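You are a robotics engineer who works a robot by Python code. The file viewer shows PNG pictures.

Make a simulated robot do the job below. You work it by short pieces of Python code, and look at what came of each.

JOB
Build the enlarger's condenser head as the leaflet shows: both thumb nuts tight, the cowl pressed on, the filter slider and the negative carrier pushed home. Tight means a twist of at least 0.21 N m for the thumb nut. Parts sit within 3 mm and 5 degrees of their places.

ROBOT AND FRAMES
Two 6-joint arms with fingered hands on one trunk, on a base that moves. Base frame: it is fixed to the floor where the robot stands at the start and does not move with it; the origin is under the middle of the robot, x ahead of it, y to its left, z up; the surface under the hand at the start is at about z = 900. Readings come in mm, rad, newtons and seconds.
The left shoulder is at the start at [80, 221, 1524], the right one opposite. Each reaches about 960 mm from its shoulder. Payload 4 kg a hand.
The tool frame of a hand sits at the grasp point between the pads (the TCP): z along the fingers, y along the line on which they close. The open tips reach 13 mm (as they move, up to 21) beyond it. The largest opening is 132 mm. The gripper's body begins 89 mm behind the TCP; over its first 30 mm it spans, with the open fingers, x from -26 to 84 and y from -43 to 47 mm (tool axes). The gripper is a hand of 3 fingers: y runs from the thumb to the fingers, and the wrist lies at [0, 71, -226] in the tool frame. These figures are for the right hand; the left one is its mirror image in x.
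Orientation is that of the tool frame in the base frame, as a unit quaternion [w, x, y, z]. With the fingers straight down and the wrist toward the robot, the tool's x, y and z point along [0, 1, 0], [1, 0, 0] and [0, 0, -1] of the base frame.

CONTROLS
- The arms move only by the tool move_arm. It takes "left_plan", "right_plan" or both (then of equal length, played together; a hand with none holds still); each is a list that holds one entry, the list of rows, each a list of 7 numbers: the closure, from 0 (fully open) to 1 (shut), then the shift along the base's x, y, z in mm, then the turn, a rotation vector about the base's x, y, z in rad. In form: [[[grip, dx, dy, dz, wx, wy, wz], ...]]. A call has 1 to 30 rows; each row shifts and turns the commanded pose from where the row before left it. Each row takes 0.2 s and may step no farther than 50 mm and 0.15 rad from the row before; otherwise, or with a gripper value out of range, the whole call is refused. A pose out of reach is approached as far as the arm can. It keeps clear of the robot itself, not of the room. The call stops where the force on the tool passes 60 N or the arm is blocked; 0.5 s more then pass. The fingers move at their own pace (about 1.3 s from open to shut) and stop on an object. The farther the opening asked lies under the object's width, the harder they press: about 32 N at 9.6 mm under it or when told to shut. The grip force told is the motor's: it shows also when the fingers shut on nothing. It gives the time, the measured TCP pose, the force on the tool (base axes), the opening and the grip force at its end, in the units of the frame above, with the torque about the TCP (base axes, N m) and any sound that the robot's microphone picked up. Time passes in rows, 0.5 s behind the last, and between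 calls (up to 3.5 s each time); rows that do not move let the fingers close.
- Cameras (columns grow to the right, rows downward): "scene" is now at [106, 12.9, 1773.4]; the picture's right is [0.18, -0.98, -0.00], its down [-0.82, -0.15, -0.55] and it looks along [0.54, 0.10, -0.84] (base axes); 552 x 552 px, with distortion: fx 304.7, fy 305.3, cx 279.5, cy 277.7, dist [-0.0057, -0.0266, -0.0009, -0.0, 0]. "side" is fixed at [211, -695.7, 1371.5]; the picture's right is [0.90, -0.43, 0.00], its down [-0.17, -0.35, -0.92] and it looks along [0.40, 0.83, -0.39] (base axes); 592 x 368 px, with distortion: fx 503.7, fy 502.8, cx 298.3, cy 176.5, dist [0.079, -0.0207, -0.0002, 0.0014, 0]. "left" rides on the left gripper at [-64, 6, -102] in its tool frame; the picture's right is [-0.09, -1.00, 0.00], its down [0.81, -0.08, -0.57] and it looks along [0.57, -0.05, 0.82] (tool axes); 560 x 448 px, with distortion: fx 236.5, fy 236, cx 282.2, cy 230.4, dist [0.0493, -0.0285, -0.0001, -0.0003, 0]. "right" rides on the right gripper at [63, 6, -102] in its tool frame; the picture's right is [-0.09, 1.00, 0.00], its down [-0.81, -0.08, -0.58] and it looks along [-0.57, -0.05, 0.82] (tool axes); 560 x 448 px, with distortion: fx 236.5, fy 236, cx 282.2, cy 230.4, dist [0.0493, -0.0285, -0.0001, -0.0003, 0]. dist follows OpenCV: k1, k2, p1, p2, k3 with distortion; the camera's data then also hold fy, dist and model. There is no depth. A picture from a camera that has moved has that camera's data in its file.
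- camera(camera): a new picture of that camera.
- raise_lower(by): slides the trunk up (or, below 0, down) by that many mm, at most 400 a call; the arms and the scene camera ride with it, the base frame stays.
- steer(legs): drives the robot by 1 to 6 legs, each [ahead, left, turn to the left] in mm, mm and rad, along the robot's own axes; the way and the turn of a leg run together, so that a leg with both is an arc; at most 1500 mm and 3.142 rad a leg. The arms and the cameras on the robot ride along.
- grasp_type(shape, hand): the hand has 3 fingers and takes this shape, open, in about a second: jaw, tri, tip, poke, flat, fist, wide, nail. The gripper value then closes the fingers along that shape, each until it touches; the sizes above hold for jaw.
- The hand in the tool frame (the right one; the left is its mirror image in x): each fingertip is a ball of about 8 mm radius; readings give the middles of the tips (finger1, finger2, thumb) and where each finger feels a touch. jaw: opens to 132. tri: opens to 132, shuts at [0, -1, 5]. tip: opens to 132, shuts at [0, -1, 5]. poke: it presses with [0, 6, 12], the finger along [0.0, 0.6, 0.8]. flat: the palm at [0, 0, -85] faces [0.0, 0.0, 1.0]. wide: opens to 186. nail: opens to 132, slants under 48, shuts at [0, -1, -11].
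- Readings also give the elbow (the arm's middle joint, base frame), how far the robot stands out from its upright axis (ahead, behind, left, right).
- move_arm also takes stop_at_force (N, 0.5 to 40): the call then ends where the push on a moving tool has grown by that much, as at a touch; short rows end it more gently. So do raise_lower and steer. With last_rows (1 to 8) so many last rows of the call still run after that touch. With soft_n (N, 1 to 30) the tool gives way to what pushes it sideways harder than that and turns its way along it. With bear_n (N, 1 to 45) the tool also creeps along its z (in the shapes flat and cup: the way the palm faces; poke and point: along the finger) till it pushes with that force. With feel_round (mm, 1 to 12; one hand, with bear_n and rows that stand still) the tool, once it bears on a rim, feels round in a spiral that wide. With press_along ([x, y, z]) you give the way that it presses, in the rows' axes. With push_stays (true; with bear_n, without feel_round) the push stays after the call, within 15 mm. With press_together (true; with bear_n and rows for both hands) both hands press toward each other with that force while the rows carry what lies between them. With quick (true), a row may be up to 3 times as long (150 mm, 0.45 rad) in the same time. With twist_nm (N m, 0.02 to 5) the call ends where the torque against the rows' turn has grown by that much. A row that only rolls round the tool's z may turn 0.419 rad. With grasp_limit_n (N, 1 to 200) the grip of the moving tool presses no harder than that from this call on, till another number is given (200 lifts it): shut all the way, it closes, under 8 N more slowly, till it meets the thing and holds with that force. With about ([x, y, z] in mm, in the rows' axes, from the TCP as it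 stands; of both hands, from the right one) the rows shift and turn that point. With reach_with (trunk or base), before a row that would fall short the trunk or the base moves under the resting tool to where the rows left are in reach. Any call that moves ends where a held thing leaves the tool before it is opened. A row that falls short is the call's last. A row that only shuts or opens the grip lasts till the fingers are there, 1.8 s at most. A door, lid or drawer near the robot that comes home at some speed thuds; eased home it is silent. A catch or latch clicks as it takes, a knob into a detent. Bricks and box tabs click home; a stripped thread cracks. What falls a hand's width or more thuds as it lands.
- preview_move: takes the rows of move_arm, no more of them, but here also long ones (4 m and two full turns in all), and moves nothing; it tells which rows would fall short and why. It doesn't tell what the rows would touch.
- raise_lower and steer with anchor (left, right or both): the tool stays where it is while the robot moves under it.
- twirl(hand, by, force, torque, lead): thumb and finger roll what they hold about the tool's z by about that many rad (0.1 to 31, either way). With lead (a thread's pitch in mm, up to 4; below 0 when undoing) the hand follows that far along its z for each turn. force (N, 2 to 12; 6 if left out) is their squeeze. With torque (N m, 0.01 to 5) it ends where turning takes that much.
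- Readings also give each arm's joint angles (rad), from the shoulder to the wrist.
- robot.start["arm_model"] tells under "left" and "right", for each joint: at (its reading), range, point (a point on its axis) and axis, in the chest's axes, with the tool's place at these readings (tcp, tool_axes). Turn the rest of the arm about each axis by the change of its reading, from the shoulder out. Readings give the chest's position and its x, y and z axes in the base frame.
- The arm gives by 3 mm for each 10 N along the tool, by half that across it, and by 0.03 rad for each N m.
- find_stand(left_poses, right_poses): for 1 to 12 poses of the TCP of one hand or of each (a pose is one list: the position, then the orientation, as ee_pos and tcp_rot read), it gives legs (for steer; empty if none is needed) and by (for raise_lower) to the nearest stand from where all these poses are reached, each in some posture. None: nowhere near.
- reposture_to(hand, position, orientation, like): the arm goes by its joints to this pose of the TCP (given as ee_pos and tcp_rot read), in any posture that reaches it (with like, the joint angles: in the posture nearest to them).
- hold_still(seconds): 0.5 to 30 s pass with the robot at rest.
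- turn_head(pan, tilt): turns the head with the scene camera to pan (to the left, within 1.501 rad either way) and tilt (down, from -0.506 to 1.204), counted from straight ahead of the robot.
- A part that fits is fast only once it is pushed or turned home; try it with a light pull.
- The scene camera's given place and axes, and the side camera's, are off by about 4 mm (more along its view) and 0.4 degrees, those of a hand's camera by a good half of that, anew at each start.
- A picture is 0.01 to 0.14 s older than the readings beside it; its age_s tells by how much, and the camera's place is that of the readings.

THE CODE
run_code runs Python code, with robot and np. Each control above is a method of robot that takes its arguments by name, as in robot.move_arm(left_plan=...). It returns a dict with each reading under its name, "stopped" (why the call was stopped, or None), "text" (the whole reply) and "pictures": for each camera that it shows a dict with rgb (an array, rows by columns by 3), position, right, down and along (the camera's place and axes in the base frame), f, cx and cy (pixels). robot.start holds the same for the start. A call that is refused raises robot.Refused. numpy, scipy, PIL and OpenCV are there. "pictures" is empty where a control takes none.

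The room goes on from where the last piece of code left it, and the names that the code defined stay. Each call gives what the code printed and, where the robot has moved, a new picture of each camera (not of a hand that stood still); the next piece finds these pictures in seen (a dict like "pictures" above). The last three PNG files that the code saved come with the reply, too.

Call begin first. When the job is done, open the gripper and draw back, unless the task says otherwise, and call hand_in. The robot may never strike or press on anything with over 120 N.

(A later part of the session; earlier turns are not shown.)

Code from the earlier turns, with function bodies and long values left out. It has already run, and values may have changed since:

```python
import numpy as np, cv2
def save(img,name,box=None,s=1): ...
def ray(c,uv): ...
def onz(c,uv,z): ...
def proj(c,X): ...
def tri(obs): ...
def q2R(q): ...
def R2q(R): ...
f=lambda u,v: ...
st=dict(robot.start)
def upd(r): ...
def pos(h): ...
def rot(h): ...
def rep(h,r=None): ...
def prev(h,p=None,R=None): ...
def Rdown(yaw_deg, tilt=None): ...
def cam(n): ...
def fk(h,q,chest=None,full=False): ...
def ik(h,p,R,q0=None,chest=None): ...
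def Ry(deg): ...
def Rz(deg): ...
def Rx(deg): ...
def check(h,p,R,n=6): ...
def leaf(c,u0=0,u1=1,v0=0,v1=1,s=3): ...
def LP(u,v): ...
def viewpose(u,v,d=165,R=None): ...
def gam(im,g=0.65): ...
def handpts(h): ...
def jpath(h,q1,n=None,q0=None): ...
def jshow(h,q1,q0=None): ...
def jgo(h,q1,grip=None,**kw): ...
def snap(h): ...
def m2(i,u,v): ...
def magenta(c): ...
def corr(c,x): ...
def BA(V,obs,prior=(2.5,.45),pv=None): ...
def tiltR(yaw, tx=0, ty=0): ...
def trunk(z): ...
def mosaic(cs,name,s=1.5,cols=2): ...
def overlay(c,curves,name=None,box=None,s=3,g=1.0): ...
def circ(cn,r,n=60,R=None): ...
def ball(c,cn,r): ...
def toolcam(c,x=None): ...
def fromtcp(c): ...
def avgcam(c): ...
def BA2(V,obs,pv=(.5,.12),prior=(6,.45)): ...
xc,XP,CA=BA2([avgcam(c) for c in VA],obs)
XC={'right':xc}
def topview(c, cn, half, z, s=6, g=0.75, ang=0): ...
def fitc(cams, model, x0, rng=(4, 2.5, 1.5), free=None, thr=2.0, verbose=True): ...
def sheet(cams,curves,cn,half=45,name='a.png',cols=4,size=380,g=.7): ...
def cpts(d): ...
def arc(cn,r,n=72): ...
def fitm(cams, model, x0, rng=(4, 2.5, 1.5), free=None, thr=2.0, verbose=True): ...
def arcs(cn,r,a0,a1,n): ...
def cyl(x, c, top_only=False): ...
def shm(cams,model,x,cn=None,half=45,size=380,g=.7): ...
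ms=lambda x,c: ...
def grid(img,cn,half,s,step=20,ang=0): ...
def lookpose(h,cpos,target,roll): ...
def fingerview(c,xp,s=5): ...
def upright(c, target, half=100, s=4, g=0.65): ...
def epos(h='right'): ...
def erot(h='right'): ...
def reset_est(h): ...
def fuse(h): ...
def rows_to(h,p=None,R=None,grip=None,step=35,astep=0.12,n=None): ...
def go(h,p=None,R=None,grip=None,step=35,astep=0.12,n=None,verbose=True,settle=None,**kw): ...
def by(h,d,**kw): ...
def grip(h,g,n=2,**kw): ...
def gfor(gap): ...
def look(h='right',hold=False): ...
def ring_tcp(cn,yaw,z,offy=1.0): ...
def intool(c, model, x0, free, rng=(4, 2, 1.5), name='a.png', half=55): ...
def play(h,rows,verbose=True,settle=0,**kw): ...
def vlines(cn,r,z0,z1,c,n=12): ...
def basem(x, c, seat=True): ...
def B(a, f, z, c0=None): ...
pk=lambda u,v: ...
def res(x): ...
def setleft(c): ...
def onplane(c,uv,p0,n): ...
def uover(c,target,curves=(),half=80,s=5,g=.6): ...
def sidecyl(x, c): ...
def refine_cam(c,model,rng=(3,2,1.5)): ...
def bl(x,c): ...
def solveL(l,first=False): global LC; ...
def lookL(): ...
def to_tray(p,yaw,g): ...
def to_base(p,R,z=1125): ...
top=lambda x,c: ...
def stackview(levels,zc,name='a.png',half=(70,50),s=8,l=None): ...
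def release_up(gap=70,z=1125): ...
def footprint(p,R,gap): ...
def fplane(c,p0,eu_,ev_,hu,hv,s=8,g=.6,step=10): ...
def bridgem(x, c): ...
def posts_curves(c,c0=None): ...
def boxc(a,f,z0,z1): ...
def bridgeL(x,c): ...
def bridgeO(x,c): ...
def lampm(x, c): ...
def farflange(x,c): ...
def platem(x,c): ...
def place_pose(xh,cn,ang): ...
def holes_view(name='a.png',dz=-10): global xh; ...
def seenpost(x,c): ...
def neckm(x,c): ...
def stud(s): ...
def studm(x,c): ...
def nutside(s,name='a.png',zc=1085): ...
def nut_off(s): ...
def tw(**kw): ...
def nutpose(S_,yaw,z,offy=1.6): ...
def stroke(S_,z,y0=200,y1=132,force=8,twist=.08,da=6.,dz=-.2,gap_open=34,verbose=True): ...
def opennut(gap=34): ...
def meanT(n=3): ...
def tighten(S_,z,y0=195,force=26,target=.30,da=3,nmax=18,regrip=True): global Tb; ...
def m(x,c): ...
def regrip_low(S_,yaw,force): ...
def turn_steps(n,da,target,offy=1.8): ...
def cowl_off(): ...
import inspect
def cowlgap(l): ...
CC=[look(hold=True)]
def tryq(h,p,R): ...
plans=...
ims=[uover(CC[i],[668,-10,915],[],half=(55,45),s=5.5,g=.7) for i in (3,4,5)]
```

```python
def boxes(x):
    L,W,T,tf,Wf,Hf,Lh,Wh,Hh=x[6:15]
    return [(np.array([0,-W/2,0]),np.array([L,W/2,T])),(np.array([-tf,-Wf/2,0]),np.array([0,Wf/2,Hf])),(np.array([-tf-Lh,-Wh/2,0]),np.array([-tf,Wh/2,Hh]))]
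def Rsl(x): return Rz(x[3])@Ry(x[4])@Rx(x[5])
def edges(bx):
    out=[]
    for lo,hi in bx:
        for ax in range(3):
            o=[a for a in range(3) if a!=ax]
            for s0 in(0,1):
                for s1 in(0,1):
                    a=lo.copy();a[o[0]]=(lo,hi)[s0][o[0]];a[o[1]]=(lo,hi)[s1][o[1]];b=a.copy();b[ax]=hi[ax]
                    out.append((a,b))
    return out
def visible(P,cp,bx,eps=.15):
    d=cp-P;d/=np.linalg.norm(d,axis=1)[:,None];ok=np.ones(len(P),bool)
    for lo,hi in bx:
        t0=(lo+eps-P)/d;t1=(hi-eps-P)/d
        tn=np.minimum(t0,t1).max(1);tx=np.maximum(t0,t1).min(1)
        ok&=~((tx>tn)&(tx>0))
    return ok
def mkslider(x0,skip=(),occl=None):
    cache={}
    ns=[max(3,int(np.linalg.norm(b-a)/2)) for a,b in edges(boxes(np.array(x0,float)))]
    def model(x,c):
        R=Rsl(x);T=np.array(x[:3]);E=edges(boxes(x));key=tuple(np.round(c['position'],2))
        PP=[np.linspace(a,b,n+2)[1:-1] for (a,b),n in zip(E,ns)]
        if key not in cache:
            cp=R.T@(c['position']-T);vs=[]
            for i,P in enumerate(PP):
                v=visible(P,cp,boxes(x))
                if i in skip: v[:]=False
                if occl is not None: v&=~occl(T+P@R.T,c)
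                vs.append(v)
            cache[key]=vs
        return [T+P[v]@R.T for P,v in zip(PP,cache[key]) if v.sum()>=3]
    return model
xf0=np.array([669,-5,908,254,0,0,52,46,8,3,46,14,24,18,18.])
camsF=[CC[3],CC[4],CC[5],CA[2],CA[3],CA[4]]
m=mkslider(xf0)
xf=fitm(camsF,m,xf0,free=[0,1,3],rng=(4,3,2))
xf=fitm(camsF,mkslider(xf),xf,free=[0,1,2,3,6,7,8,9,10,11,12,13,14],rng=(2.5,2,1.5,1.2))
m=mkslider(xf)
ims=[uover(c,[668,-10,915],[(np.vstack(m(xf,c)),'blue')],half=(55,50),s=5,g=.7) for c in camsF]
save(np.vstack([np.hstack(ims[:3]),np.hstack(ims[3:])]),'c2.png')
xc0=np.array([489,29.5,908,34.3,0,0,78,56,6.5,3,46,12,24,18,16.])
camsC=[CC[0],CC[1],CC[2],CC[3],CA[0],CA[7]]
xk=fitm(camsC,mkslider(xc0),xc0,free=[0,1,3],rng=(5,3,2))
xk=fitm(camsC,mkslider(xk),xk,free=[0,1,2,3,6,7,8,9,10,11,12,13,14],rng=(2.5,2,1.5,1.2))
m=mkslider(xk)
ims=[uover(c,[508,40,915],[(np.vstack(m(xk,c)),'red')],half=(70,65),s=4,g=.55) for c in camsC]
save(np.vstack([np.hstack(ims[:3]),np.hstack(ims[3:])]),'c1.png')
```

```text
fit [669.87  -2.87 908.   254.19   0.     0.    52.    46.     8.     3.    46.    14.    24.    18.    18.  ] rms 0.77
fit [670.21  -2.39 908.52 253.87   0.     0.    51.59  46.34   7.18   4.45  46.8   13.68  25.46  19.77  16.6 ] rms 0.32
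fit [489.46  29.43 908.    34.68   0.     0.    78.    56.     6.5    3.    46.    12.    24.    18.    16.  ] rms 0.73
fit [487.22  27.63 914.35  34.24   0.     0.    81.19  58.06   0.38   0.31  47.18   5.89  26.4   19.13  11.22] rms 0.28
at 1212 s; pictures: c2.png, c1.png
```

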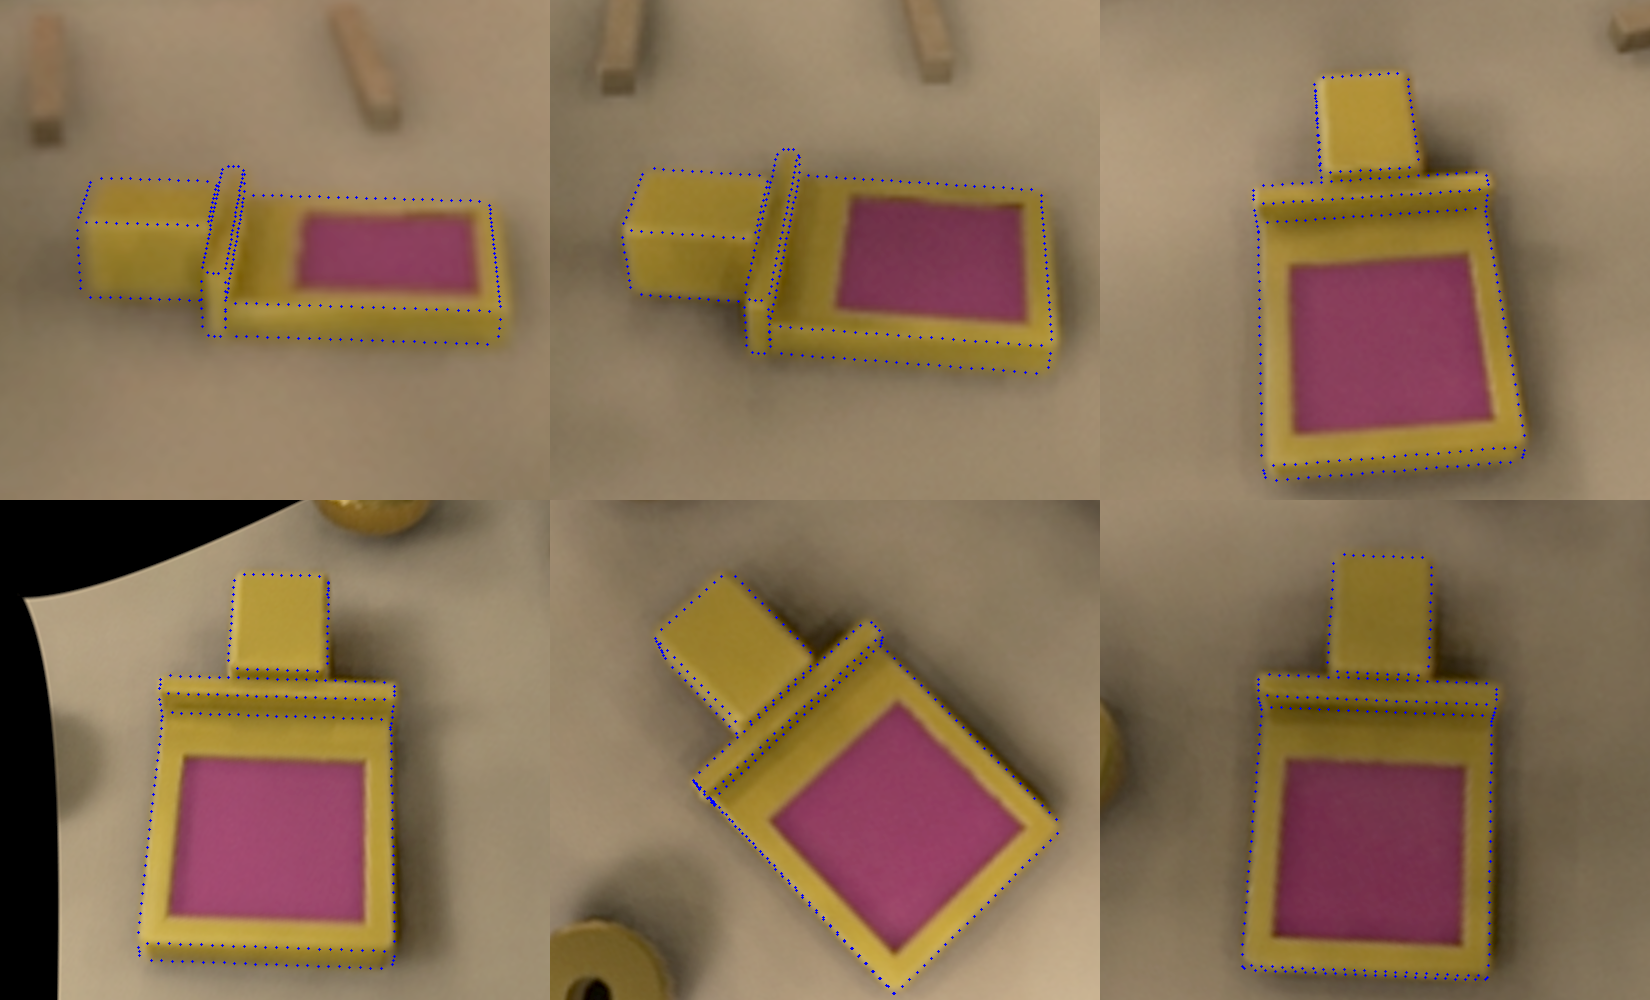

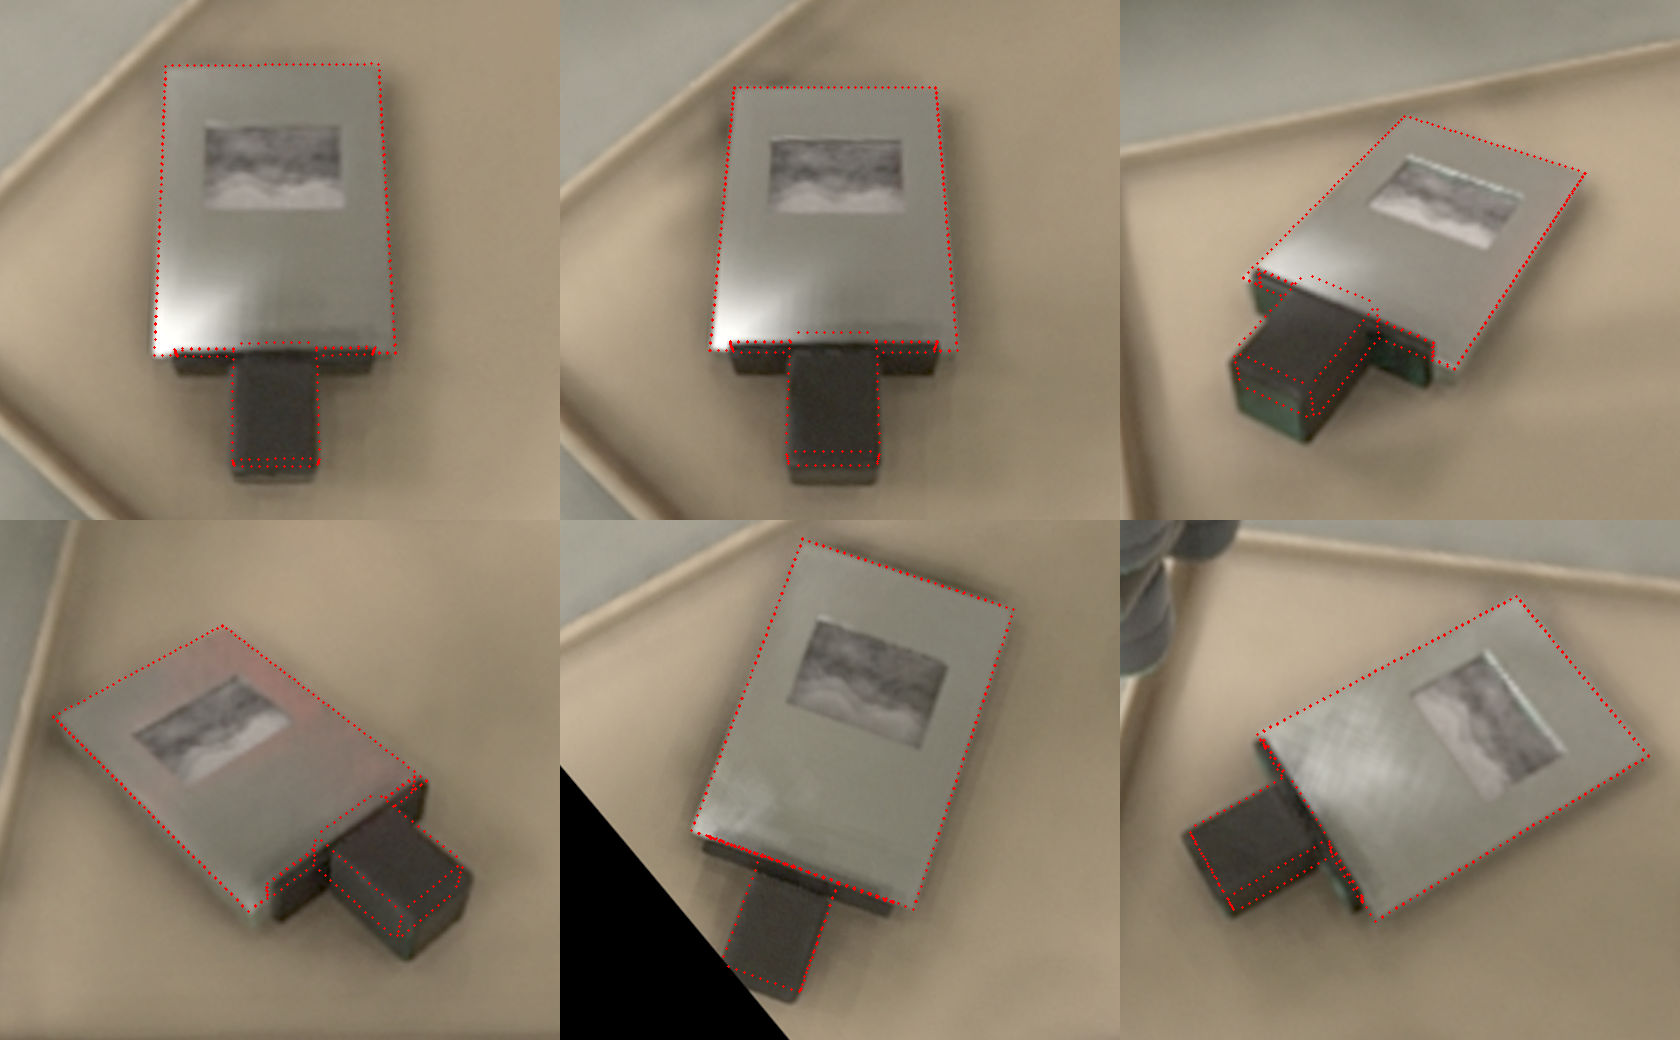

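```python
xc0=np.array([486.6,27.2,908.2,34.3,0,0,82,58,6.5,4,46.5,12.5,26,20,15.])
xk=fitm(camsC,mkslider(xc0),xc0,free=[0,1,3,6,7,10,11,12,13,14],rng=(2.5,2,1.5,1.2))
xk=fitm(camsC,mkslider(xk),xk,free=[0,1,3,6,7,8,10,11,12,13,14],rng=(1.2,1.0))
m=mkslider(xk)
ims=[uover(c,[500,35,915],[(np.vstack(m(xk,c)),'red')],half=(62,58),s=4.6,g=.5) for c in camsC]
save(np.vstack([np.hstack(ims[:3]),np.hstack(ims[3:])]),'c1.png')
```

```text
fit [487.07  27.58 908.2   34.2    0.     0.    81.36  57.93   6.5    4.    47.36  12.11  25.66  18.74  17.49] rms 0.3
fit [487.07  27.58 908.2   34.21   0.     0.    81.32  57.91   6.58   4.    47.37  12.12  25.64  18.71  17.58] rms 0.26
at 1212 s; pictures: c1.png
```

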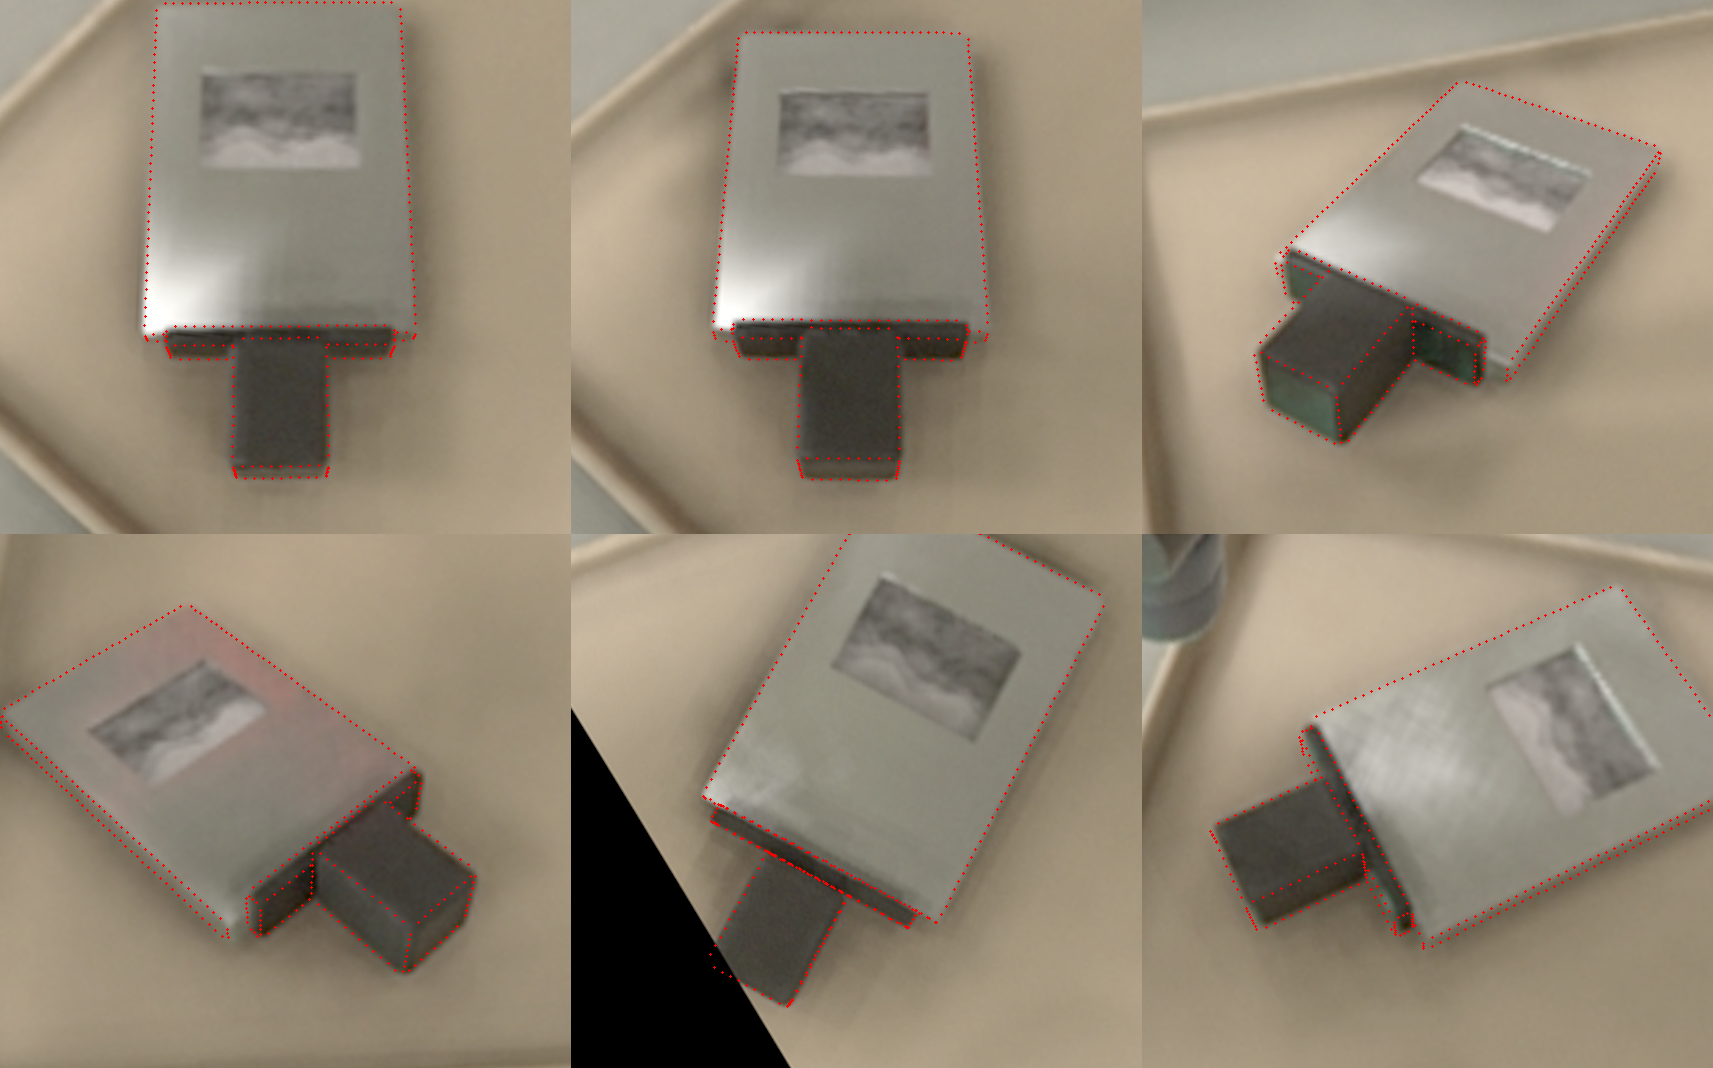

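```python
def Rgrip(h,udir,th,camback=True):
    # udir: insertion direction (deg); th: lean back (deg); camback: camera on the handle side
    u=np.array([np.cos(np.radians(udir)),np.sin(np.radians(udir)),0]);t=np.radians(th);up=np.array([0,0,1.])
    z=u*np.sin(t)-up*np.cos(t);b=-u*np.cos(t)-up*np.sin(t)
    s=(1 if h=='right' else -1)*(1 if camback else -1)
    x=s*b;return np.array([x,np.cross(z,x),z]).T
def ikall(h,p,R,chest):
    out=[]
    az=np.arctan2(p[1]-(chest[1]+(221 if h=='left' else -221)),p[0]-chest[0]-75)*(1 if h=='left' else -1)
    for q4,q5 in((0,-1.5),(1.2,-1.3),(-1.2,-1.3),(2.3,1.3),(-2.3,1.3),(0,1.)):
        for q6 in(-2,0,2):
            q,e,m=ik(h,np.array(p,float),R,[az,.3,0,1.5,q4,q5,q6],chest)
            if e<2e-3 and not any(np.abs(q-o[0]).max()<.05 for o in out): out.append((q,m))
    return out
ANG=62.6;C0=np.array([522.6,344.,0])
def spt(x,s,z): return np.array(x[:3])+Rsl(x)@np.array([-x[9]-s,0,z])
pk=spt(xk,17,18);pf=spt(xf,17,18)
tg={'Cpick':(pk,34.2),'Fpick':(pf,254),'Cins0':(B(0,170,949),332.6),'Cins':(B(0,72,949),332.6),'Fins0':(B(0,120,1028),332.6),'Fins':(B(0,52,1028),332.6)}
for h in('left','right'):
  for cb in (True,False):
    print('==',h,cb)
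    for k,(p,u) in tg.items():
        R=Rgrip(h,u,24,cb)
        s=ikall(h,p,R,np.array([3,216,1480.]))
        print(k,p,[(np.round(q[[0,1,3,4,5,6]],2).tolist(),round(m,2)) for q,m in s])
```

```text
== left True
Cpick [469.71  15.78 926.2 ] []
Fpick [676.17  18.21 926.52] []
Cins0 [371.67 422.23 949.  ] [([-0.19, -0.54, 2.27, -0.6, -1.2, -1.63], np.float64(0.3)), ([-0.19, -0.54, 2.27, 2.54, 1.2, 1.51], np.float64(0.3))]
Cins [458.68 377.13 949.  ] [([-0.29, -0.27, 2.08, -0.63, -1.33, -1.6], np.float64(0.48)), ([-0.29, -0.27, 2.08, 2.51, 1.33, 1.54], np.float64(0.35))]
Fins0 [ 416.06  399.22 1028.  ] [([-0.25, -0.35, 2.38, -0.59, -1.49, -1.76], np.float64(0.18)), ([-0.25, -0.35, 2.38, 2.55, 1.49, 1.38], np.float64(0.18))]
Fins [ 476.43  367.93 1028.  ] [([-0.3, -0.16, 2.22, -0.62, -1.54, -1.74], np.float64(0.34)), ([-0.3, -0.16, 2.22, 2.52, 1.54, 1.4], np.float64(0.34))]
== left False
Cpick [469.71  15.78 926.2 ] [([-0.98, 0.32, 1.35, 2.75, 0.97, -0.04], np.float64(0.12))]
Fpick [676.17  18.21 926.52] []
Cins0 [371.67 422.23 949.  ] [([0.36, -0.32, 2.12, 0.82, -2.01, 0.87], np.float64(0.0)), ([0.36, -0.32, 2.12, -2.32, 2.01, -2.27], np.float64(0.0))]
Cins [458.68 377.13 949.  ] [([0.14, -0.12, 1.95, -2.31, 1.87, -2.1], np.float64(0.14)), ([0.14, -0.12, 1.95, 0.83, -1.87, 1.04], np.float64(0.14))]
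Fins0 [ 416.06  399.22 1028.  ] []
Fins [ 476.43  367.93 1028.  ] [([0.1, -0.02, 2.08, -2.25, 2.0, -1.89], np.float64(0.01)), ([0.1, -0.02, 2.08, 0.89, -2.0, 1.25], np.float64(0.01))]
== right True
Cpick [469.71  15.78 926.2 ] [([-0.1, -0.28, 2.02, -0.48, -1.11, -1.84], np.float64(0.54)), ([-0.1, -0.28, 2.03, 2.66, 1.11, 1.3], np.float64(0.21))]
Fpick [676.17  18.21 926.52] []
Cins0 [371.67 422.23 949.  ] []
Cins [458.68 377.13 949.  ] []
Fins0 [ 416.06  399.22 1028.  ] []
Fins [ 476.43  367.93 1028.  ] []
== right False
Cpick [469.71  15.78 926.2 ] [([0.25, -0.04, 1.8, 0.8, -1.98, 0.83], np.float64(0.02)), ([0.25, -0.04, 1.8, -2.34, 1.98, -2.31], np.float64(0.02))]
Fpick [676.17  18.21 926.52] [([-0.23, 0.56, 0.98, -0.71, -1.12, -2.61], np.float64(0.4)), ([-0.23, 0.56, 0.98, 2.43, 1.13, 0.53], np.float64(0.43))]
Cins0 [371.67 422.23 949.  ] [([-1.16, 0.17, 1.62, 2.74, 1.1, -0.04], np.float64(0.13))]
Cins [458.68 377.13 949.  ] [([-0.94, 0.19, 1.6, -0.24, -1.03, 2.87], np.float64(0.13))]
Fins0 [ 416.06  399.22 1028.  ] [([-1.04, 0.22, 1.79, -0.3, -1.27, 2.91], np.float64(0.09)), ([-1.04, 0.22, 1.79, 2.85, 1.27, -0.23], np.float64(0.02))]
Fins [ 476.43  367.93 1028.  ] [([-0.89, 0.24, 1.76, -0.19, -1.23, 2.78], np.float64(0.22))]
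at 1212 s; pictures: none, as the robot has not moved
```

```python
def ikbest(h,p,R,chest):
    best=None
    az=np.arctan2(p[1]-(chest[1]+(221 if h=='left' else -221)),p[0]-chest[0]-75)*(1 if h=='left' else -1)
    for q4,q6 in((-.7,-2),(.7,2),(0,0),(-.3,2.5),(.3,-2.5)):
        q,e,m=ik(h,np.array(p,float),R,[az,.2,0,1.6,q4,-1.3,q6],chest)
        if e<2e-3 and q[5]<0 and (best is None or m>best[1]): best=(q,m)
    return best
ys=[-500,-400,-300,-200,-100,0,100,216,300,400,500,600,700,800]
print(' '*22,' '.join('%9d'%y for y in ys))
for h,cb in(('left',True),('right',True),('right',False)):
    for k in('Cpick','Fpick','Cins0','Cins','Fins'):
        p,u=tg[k];R=Rgrip(h,u,24,cb)
        for cz in(1480,):
            o=[ikbest(h,p,R,np.array([3,y,cz])) for y in ys]
            print('%-6s%-6s%-6s%d'%(h,cb,k,cz),' '.join('        -' if b is None else '%4.2f/%4.1f'%(b[1],b[0][6]) for b in o))
```

```text
-500      -400      -300      -200      -100         0       100       216       300       400       500       600       700       800
left  True  Cpick 1480 0.54/-1.3 0.36/-1.2 0.17/-1.0         -         -         -         -         -         -         -         -         -         -         -
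left  True  Fpick 1480         -         - 0.54/ 2.5 0.35/ 2.7 0.17/ 2.8         -         -         -         -         -         -         -         -         -
left  True  Cins0 1480         - 0.11/ 2.9         -         - 0.07/-2.9 0.30/-2.7 0.32/-2.3 0.30/-1.6 0.35/-1.3 0.29/-1.2 0.16/-1.1 0.12/-1.0 0.16/-0.8         -
left  True  Cins  1480         -         - 0.01/-3.0 0.17/-2.8 0.37/-2.6 0.53/-2.3 0.46/-2.0 0.48/-1.6 0.51/-1.4 0.36/-1.3 0.28/-1.1 0.27/-1.0 0.39/-0.7         -
left  True  Fins  1480         -         - 0.12/-2.9 0.26/-2.7 0.44/-2.6 0.38/-2.3 0.31/-2.0 0.34/-1.7 0.33/-1.6 0.22/-1.4 0.16/-1.3 0.16/-1.1 0.26/-0.9         -
right True  Cpick 1480         -         - 0.52/-0.8 0.42/-1.0 0.43/-1.2 0.53/-1.3 0.62/-1.5 0.54/-1.8 0.55/-2.2 0.47/-2.5 0.20/-2.8 0.00/-3.0         - 0.18/ 2.8
right True  Fpick 1480         -         -         -         -         -         -         -         -         -         -         -         -         -         -
right True  Cins0 1480         -         -         -         -         -         -         -         -         -         -         -         - 0.12/-1.0 0.40/-1.3
right True  Cins  1480         -         -         -         -         -         -         -         -         -         -         - 0.02/-0.9 0.23/-1.1 0.43/-1.3
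right True  Fins  1480         -         -         -         -         -         -         -         -         -         -         -         - 0.09/-1.3 0.27/-1.5
right False Cpick 1480         -         - 0.93/ 1.5 0.76/ 1.5 0.61/ 1.4 0.44/ 1.2 0.25/ 1.1 0.02/ 0.8         -         -         -         -         -         -
right False Fpick 1480         -         -         -         -         -         - 0.64/-2.4 0.40/-2.6 0.24/-2.8 0.07/-2.9         -         -         -         -
right False Cins0 1480         -         -         -         -         -         -         -         - 0.01/ 3.0 0.18/ 2.8 0.36/ 2.5 0.29/ 1.9 0.32/ 1.5 0.38/ 1.2
right False Cins  1480         -         -         -         -         - 0.06/-2.9         - 0.13/ 2.9 0.28/ 2.7 0.53/ 2.5 0.48/ 2.1 0.46/ 1.8 0.52/ 1.5 0.42/ 1.3
right False Fins  1480         -         -         -         -         -         - 0.06/ 2.9 0.22/ 2.8 0.36/ 2.6 0.43/ 2.4 0.33/ 2.2 0.31/ 1.9 0.38/ 1.7 0.26/ 1.5
at 1212 s; pictures: none, as the robot has not moved
```

```python
go('right',[600,-30,1100],Rdown(150),step=30,verbose=False,settle=0)
go('right',[480,-10,1130],tiltR(135,0,-15),step=30)
by('left',[-15,15,60],step=20)
upd(robot.raise_lower(by=80.));reset_est('left');reset_est('right')
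print(pos('left'),pos('right'),st['chest position'])
q1,e,m=ik('left',np.array([470,470,1230.]),Rgrip('left',-20,30),[0,.1,0,2,-.6,-1.5,-1.6]);print(q1,e,m)
jshow('left',q1)
pics=[]
for pan,tilt in((-1.2,1.0),(-1.3,.3)):
    upd(robot.turn_head(pan=pan,tilt=tilt));pics.append(robot.camera(camera='scene')['pictures']['scene'])
upd(robot.turn_head(pan=-.15,tilt=1.0))
mosaic(pics,'c1.png',1.3,2)
```

```text
right pos [ 481.4   -7.7 1129.1] z [ 0.19  0.18 -0.97] y [-0.7   0.71 -0.  ] F [-0.55, -0.03, 0.11] T [0.01, 0.04, 0.01] gap 130.9 gf 0.0 stop: None
left pos [ 445.5  514.9 1092.4] z [-0.02 -0.74 -0.67] y [-0.82 -0.36  0.43] F [-0.28, -0.03, 0.21] T [0.0, -0.03, -0.02] gap 131.8 gf 0.1 stop: None
[ 447.1  517.3 1172. ] [ 480.3   -8.4 1208.6] [2.3, 217.1, 1559.0]
[ 0.02 -0.05  0.    2.52 -0.49 -1.72 -2.01] 5.329446192621018e-13 0.05027715692464474
[ 442.61  517.13 1173.71] z [-0.02 -0.74 -0.67] min [ 363.29  466.45 1128.96] max [ 511.8   657.23 1212.33]
[ 449.2   504.81 1170.36] z [ 0.01 -0.69 -0.72] min [ 373.02  446.98 1124.68] max [ 514.48  638.04 1215.64]
[ 454.98  494.53 1169.34] z [ 0.04 -0.63 -0.78] min [ 378.69  429.97 1124.82] max [ 516.34  618.91 1225.89]
[ 459.99  486.25 1171.05] z [ 0.09 -0.56 -0.82] min [ 376.3   415.67 1129.52] max [ 517.43  599.97 1236.91]
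[ 464.22  479.86 1175.83] z [ 0.15 -0.49 -0.86] min [ 373.07  404.21 1138.83] max [ 517.65  581.42 1248.42]
[ 467.55  475.21 1183.97] z [ 0.22 -0.41 -0.88] min [ 369.03  395.56 1152.66] max [ 516.82  565.   1260.22]
[ 469.81  472.13 1195.67] z [ 0.3  -0.33 -0.89] min [ 363.51  389.59 1170.83] max [ 514.65  551.98 1272.16]
[ 470.74  470.44 1211.03] z [ 0.38 -0.25 -0.89] min [ 353.67  386.09 1193.  ] max [ 510.78  543.21 1284.18]
[ 470.  470. 1230.] z [ 0.47 -0.17 -0.87] min [ 342.91  384.8  1208.74] max [ 504.84  546.71 1296.25]
[ 470.  470. 1230.] z [ 0.47 -0.17 -0.87] min [ 342.91  384.8  1208.74] max [ 504.84  546.71 1296.25]
9
at 1224 s; pictures: scene, right, left, side, c1.png
```

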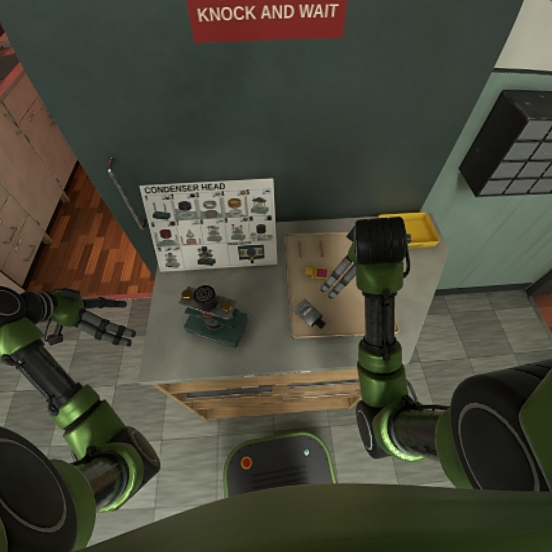

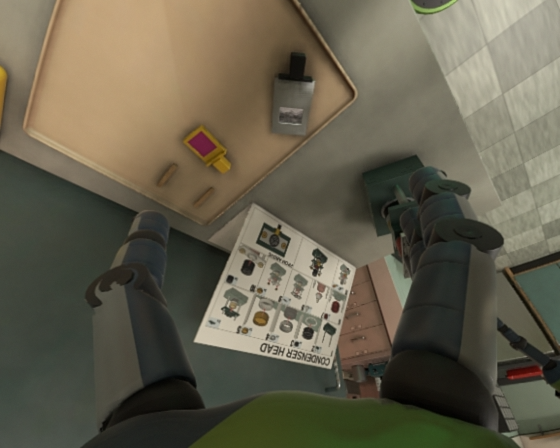

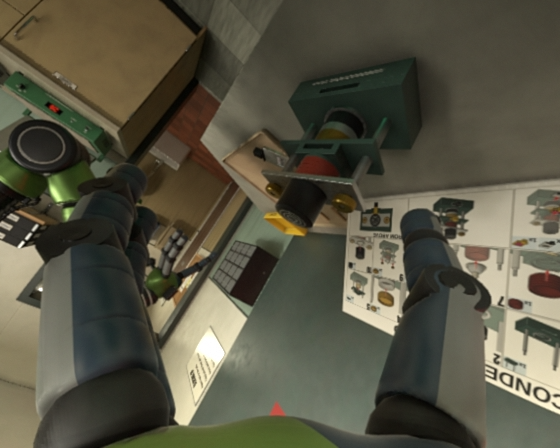

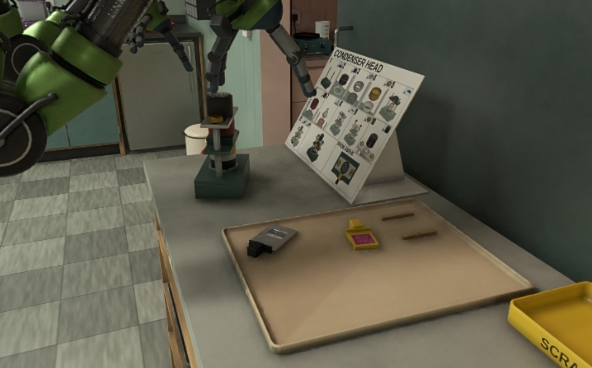

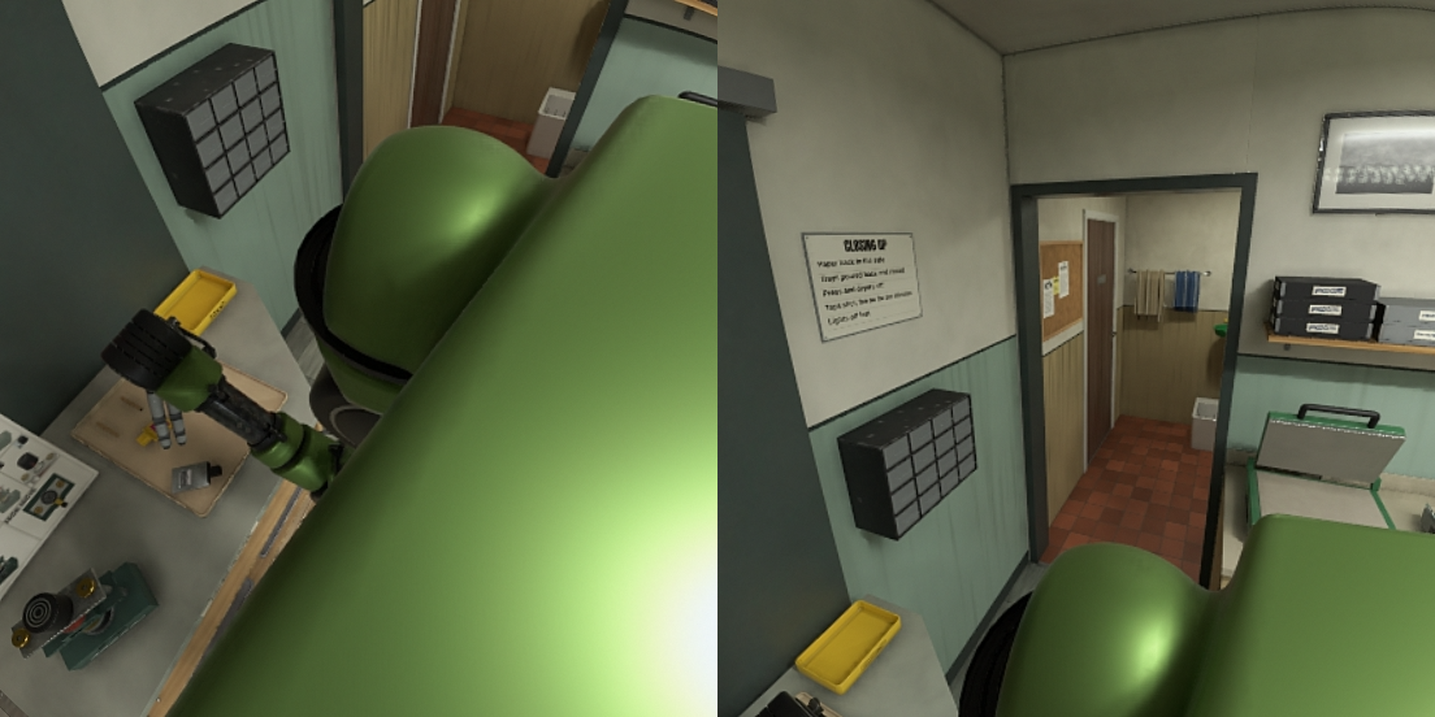

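```python
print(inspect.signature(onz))
l=seen['left'];s=seen['scene']
for uv in[(207,28),(160,85),(125,135),(160,0)]: print('cab',uv,onz(l,uv,0))
for uv in[(138,382),(280,372),(400,366),(430,310)]: print('table',uv,onz(s,uv,904))
for uv in[(207,420),(350,408)]: print('cabinet foot',uv,onz(s,uv,0),onz(s,uv,100))
for uv in[(280,433),(330,440),(228,462),(335,480)]: print('base',uv,onz(s,uv,200),onz(s,uv,300))
print(proj(l,np.array([[211,-695.7,1371.5]])))
box=np.array([[x,y,0] for x in np.arange(-300,301,30) for y in(-300,-650,-1000)])
overlay(l,[(box,'red')],name='c1.png',box=(0,0,320,320),s=3,g=.7);
```

```text
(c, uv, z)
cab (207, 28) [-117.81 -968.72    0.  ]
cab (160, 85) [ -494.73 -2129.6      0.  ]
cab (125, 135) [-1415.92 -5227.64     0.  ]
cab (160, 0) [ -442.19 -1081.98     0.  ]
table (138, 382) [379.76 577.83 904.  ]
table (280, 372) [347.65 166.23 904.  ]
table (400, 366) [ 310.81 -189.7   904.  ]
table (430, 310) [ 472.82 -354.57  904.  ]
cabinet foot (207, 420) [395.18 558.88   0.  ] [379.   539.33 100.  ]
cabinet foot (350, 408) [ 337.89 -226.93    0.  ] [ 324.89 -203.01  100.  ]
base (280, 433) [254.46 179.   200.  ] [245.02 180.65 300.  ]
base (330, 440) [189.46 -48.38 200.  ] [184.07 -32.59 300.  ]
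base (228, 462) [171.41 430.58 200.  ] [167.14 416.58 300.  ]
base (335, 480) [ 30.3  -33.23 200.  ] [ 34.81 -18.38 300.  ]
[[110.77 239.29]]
at 1224 s; pictures: c1.png
```

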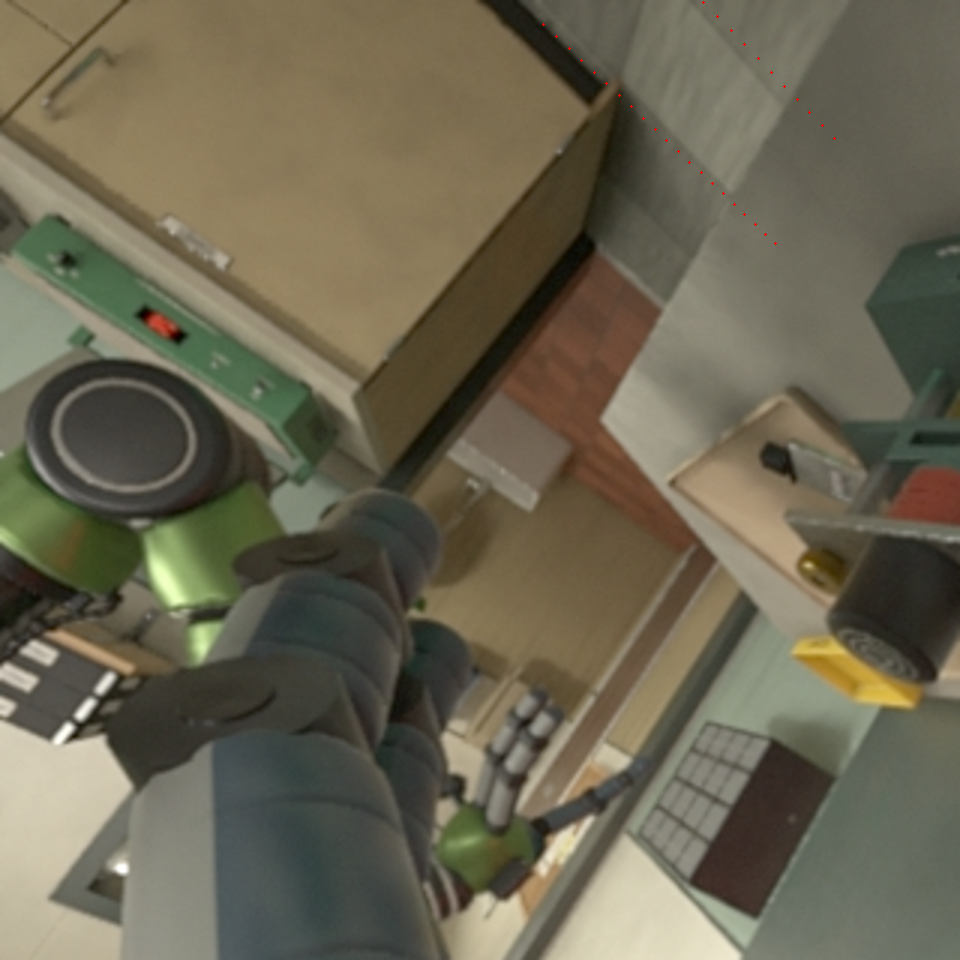

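```python
for cx,cy in((-40,-280),(-40,-330),(-40,-380)):
  for cz in(1440,1500,1560):
    ch=np.array([cx,cy,cz]);o=[]
    for k in('Cpick','Fpick'):
        p,u=tg[k];R=Rgrip('left',u,24)
        for dz in(0,100):
            b=ikbest('left',p+[0,0,dz],R,ch);o.append('-' if b is None else '%s %.2f'%(np.round(b[0][[3,5,6]],2),b[1]))
    print(ch,o)
for cy in(60,130,216,280):
  for cz in(1440,1500,1560):
    ch=np.array([-10,cy,cz]);o=[]
    for k in('Cins0','Cins','Fins0','Fins'):
        p,u=tg[k];R=Rgrip('left',u,24)
        b=ikbest('left',p,R,ch);o.append('-' if b is None else '%.2f'%b[1])
    for yaw in(170,190):
        b=ikbest('right',C0+[0,0,1125],Rdown(yaw),ch);o.append('-' if b is None else 'R%.2f'%b[1])
    print(ch,o)
```

```text
[ -40 -280 1440] ['[ 1.8  -1.94 -1.02] 0.07', '-', '[ 0.72 -1.14  2.52] 0.49', '[ 1.04 -1.37  2.72] 0.28']
[ -40 -280 1500] ['[ 1.65 -1.82 -0.89] 0.18', '-', '-', '[ 0.88 -1.24  2.61] 0.39']
[ -40 -280 1560] ['[ 1.46 -1.7  -0.76] 0.31', '[ 1.75 -1.9  -0.98] 0.10', '-', '[ 0.61 -1.07  2.45] 0.55']
[ -40 -330 1440] ['[ 1.81 -1.85 -1.11] 0.15', '-', '[ 0.51 -1.12  2.38] 0.48', '[ 0.92 -1.37  2.63] 0.37']
[ -40 -330 1500] ['[ 1.65 -1.73 -0.98] 0.27', '[ 1.9  -1.93 -1.2 ] 0.08', '-', '[ 0.73 -1.24  2.51] 0.49']
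[ -40 -330 1560] ['[ 1.46 -1.61 -0.85] 0.40', '[ 1.76 -1.81 -1.07] 0.19', '-', '-']
[ -40 -380 1440] ['[ 1.79 -1.76 -1.19] 0.24', '[ 1.99 -1.95 -1.41] 0.05', '-', '[ 0.75 -1.36  2.52] 0.48']
[ -40 -380 1500] ['[ 1.64 -1.64 -1.06] 0.36', '[ 1.88 -1.84 -1.28] 0.17', '-', '[ 0.47 -1.19  2.36] 0.43']
[ -40 -380 1560] ['[ 1.45 -1.52 -0.94] 0.49', '[ 1.74 -1.72 -1.15] 0.28', '-', '-']
[ -10   60 1440] ['0.27', '0.41', '0.16', '0.28', 'R0.38', 'R0.49']
[ -10   60 1500] ['0.43', '0.56', '0.29', '0.40', 'R0.48', 'R0.55']
[ -10   60 1560] ['0.58', '0.74', '0.44', '0.55', 'R0.61', 'R0.61']
[ -10  130 1440] ['0.22', '0.38', '0.11', '0.26', 'R0.29', 'R0.38']
[ -10  130 1500] ['0.38', '0.54', '0.25', '0.38', 'R0.40', 'R0.43']
[ -10  130 1560] ['0.56', '0.71', '0.40', '0.53', 'R0.52', 'R0.49']
[ -10  216 1440] ['0.21', '0.41', '0.13', '0.30', 'R0.23', 'R0.25']
[ -10  216 1500] ['0.38', '0.56', '0.26', '0.42', 'R0.34', 'R0.30']
[ -10  216 1560] ['0.56', '0.74', '0.41', '0.56', 'R0.47', 'R0.35']
[ -10  280 1440] ['0.25', '0.47', '0.18', '0.28', 'R0.20', 'R0.16']
[ -10  280 1500] ['0.41', '0.60', '0.31', '0.42', 'R0.33', 'R0.20']
[ -10  280 1560] ['0.59', '0.74', '0.46', '0.56', 'R0.46', 'R0.24']
at 1224 s; pictures: none, as the robot has not moved
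```

```python
by('left',[10,0,35],step=20)
q1,e,m=ik('left',np.array([500,460,1220.]),Rgrip('left',-20,30),[0,.1,0,2,-.6,-1.5,-1.6]);print(q1,e,m)
jgo('left',q1,settle=2)
P,R_,pts=fk('left',np.array(st['left_joint angles']),full=True);print(np.array(pts))
P,R_,pts=fk('right',np.array(st['right_joint angles']),full=True);print(np.array(pts))
print(st['stands out'])
```

```text
left pos [ 456.   516.6 1208.4] z [-0.02 -0.74 -0.67] y [-0.82 -0.36  0.43] F [0.17, 0.11, 0.44] T [-0.03, 0.02, 0.05] gap 131.8 gf 0.0 stop: None
[-0.02 -0.    0.    2.42 -0.51 -1.69 -1.96] 6.402299393078524e-10 0.14709110135764547
left pos [ 504.2  457.1 1218.9] z [ 0.47 -0.17 -0.87] y [-0.34 -0.94 -0.  ] F [-0.34, 0.27, 0.45] T [0.03, -0.01, 0.01] gap 131.8 gf 0.1 stop: None
[[  76.82  435.59 1661.27]
 [  77.04  435.58 1557.67]
 [  76.88  435.59 1445.15]
 [ 114.46  434.98 1182.68]
 [ 215.37  433.03 1239.56]
 [ 369.33  430.05 1413.79]
 [ 410.2   463.11 1367.52]]
[[  76.73   -6.11 1661.27]
 [  76.96   -6.02 1557.67]
 [  83.73   -5.93 1445.38]
 [ 137.49   -4.97 1185.71]
 [ 236.14   -3.31 1246.43]
 [ 383.27   -0.9  1426.63]
 [ 425.22  -23.12 1375.07]]
[549.0, 290.0, 325.0, 310.0]
at 1227 s; pictures: scene, left, side
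```

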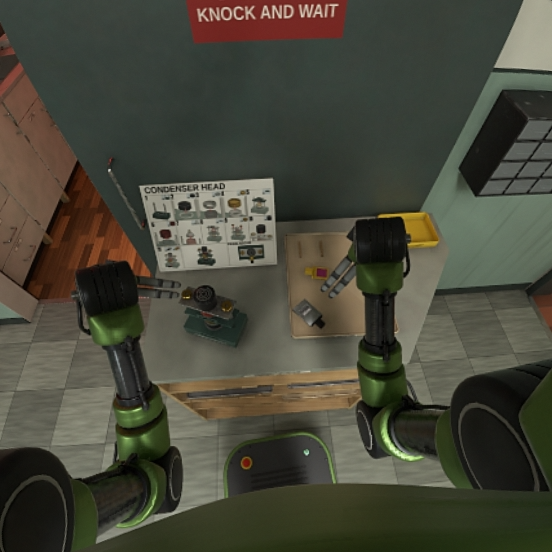

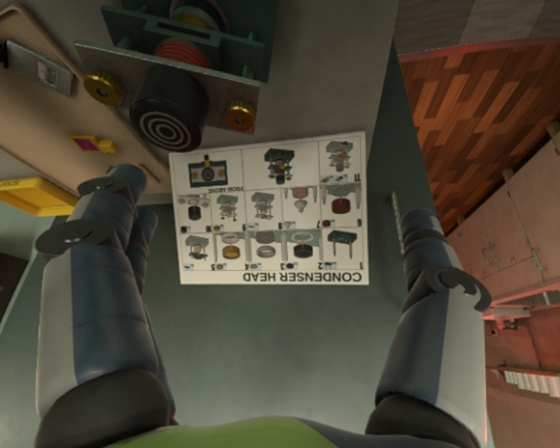

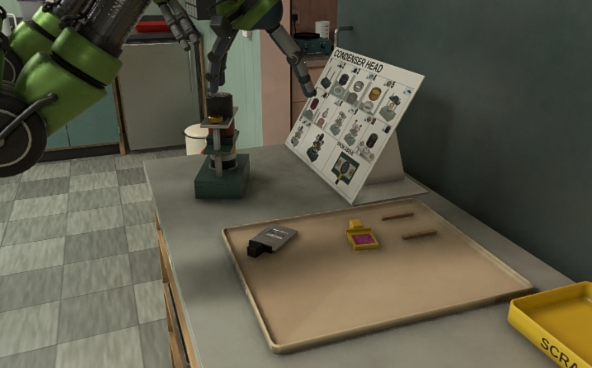

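```python
r=upd(robot.steer(legs=[[-45,0,0],[0,-555,0]]))
print(r['stopped'],st['robot x, y, heading'],st['chest position'],r.get('heard'))
reset_est('left');reset_est('right')
print(pos('left'),pos('right'))
print(XC,xc)
```

```text
None [-39.9, -336.4, 0.014] [-38.1, -338.3, 1558.5] None
[ 460.6  -87.3 1219.4] [ 442.6 -554.6 1208.6]
{'right': array([ -1.02,   0.49, -11.02,   0.09,  -0.01,   0.25]), 'left': array([ 1.55, -2.01, -6.68, -0.79,  0.09,  0.02])} [ -1.02   0.49 -11.02   0.09  -0.01   0.25]
at 1231 s; pictures: scene, right, left, side
```

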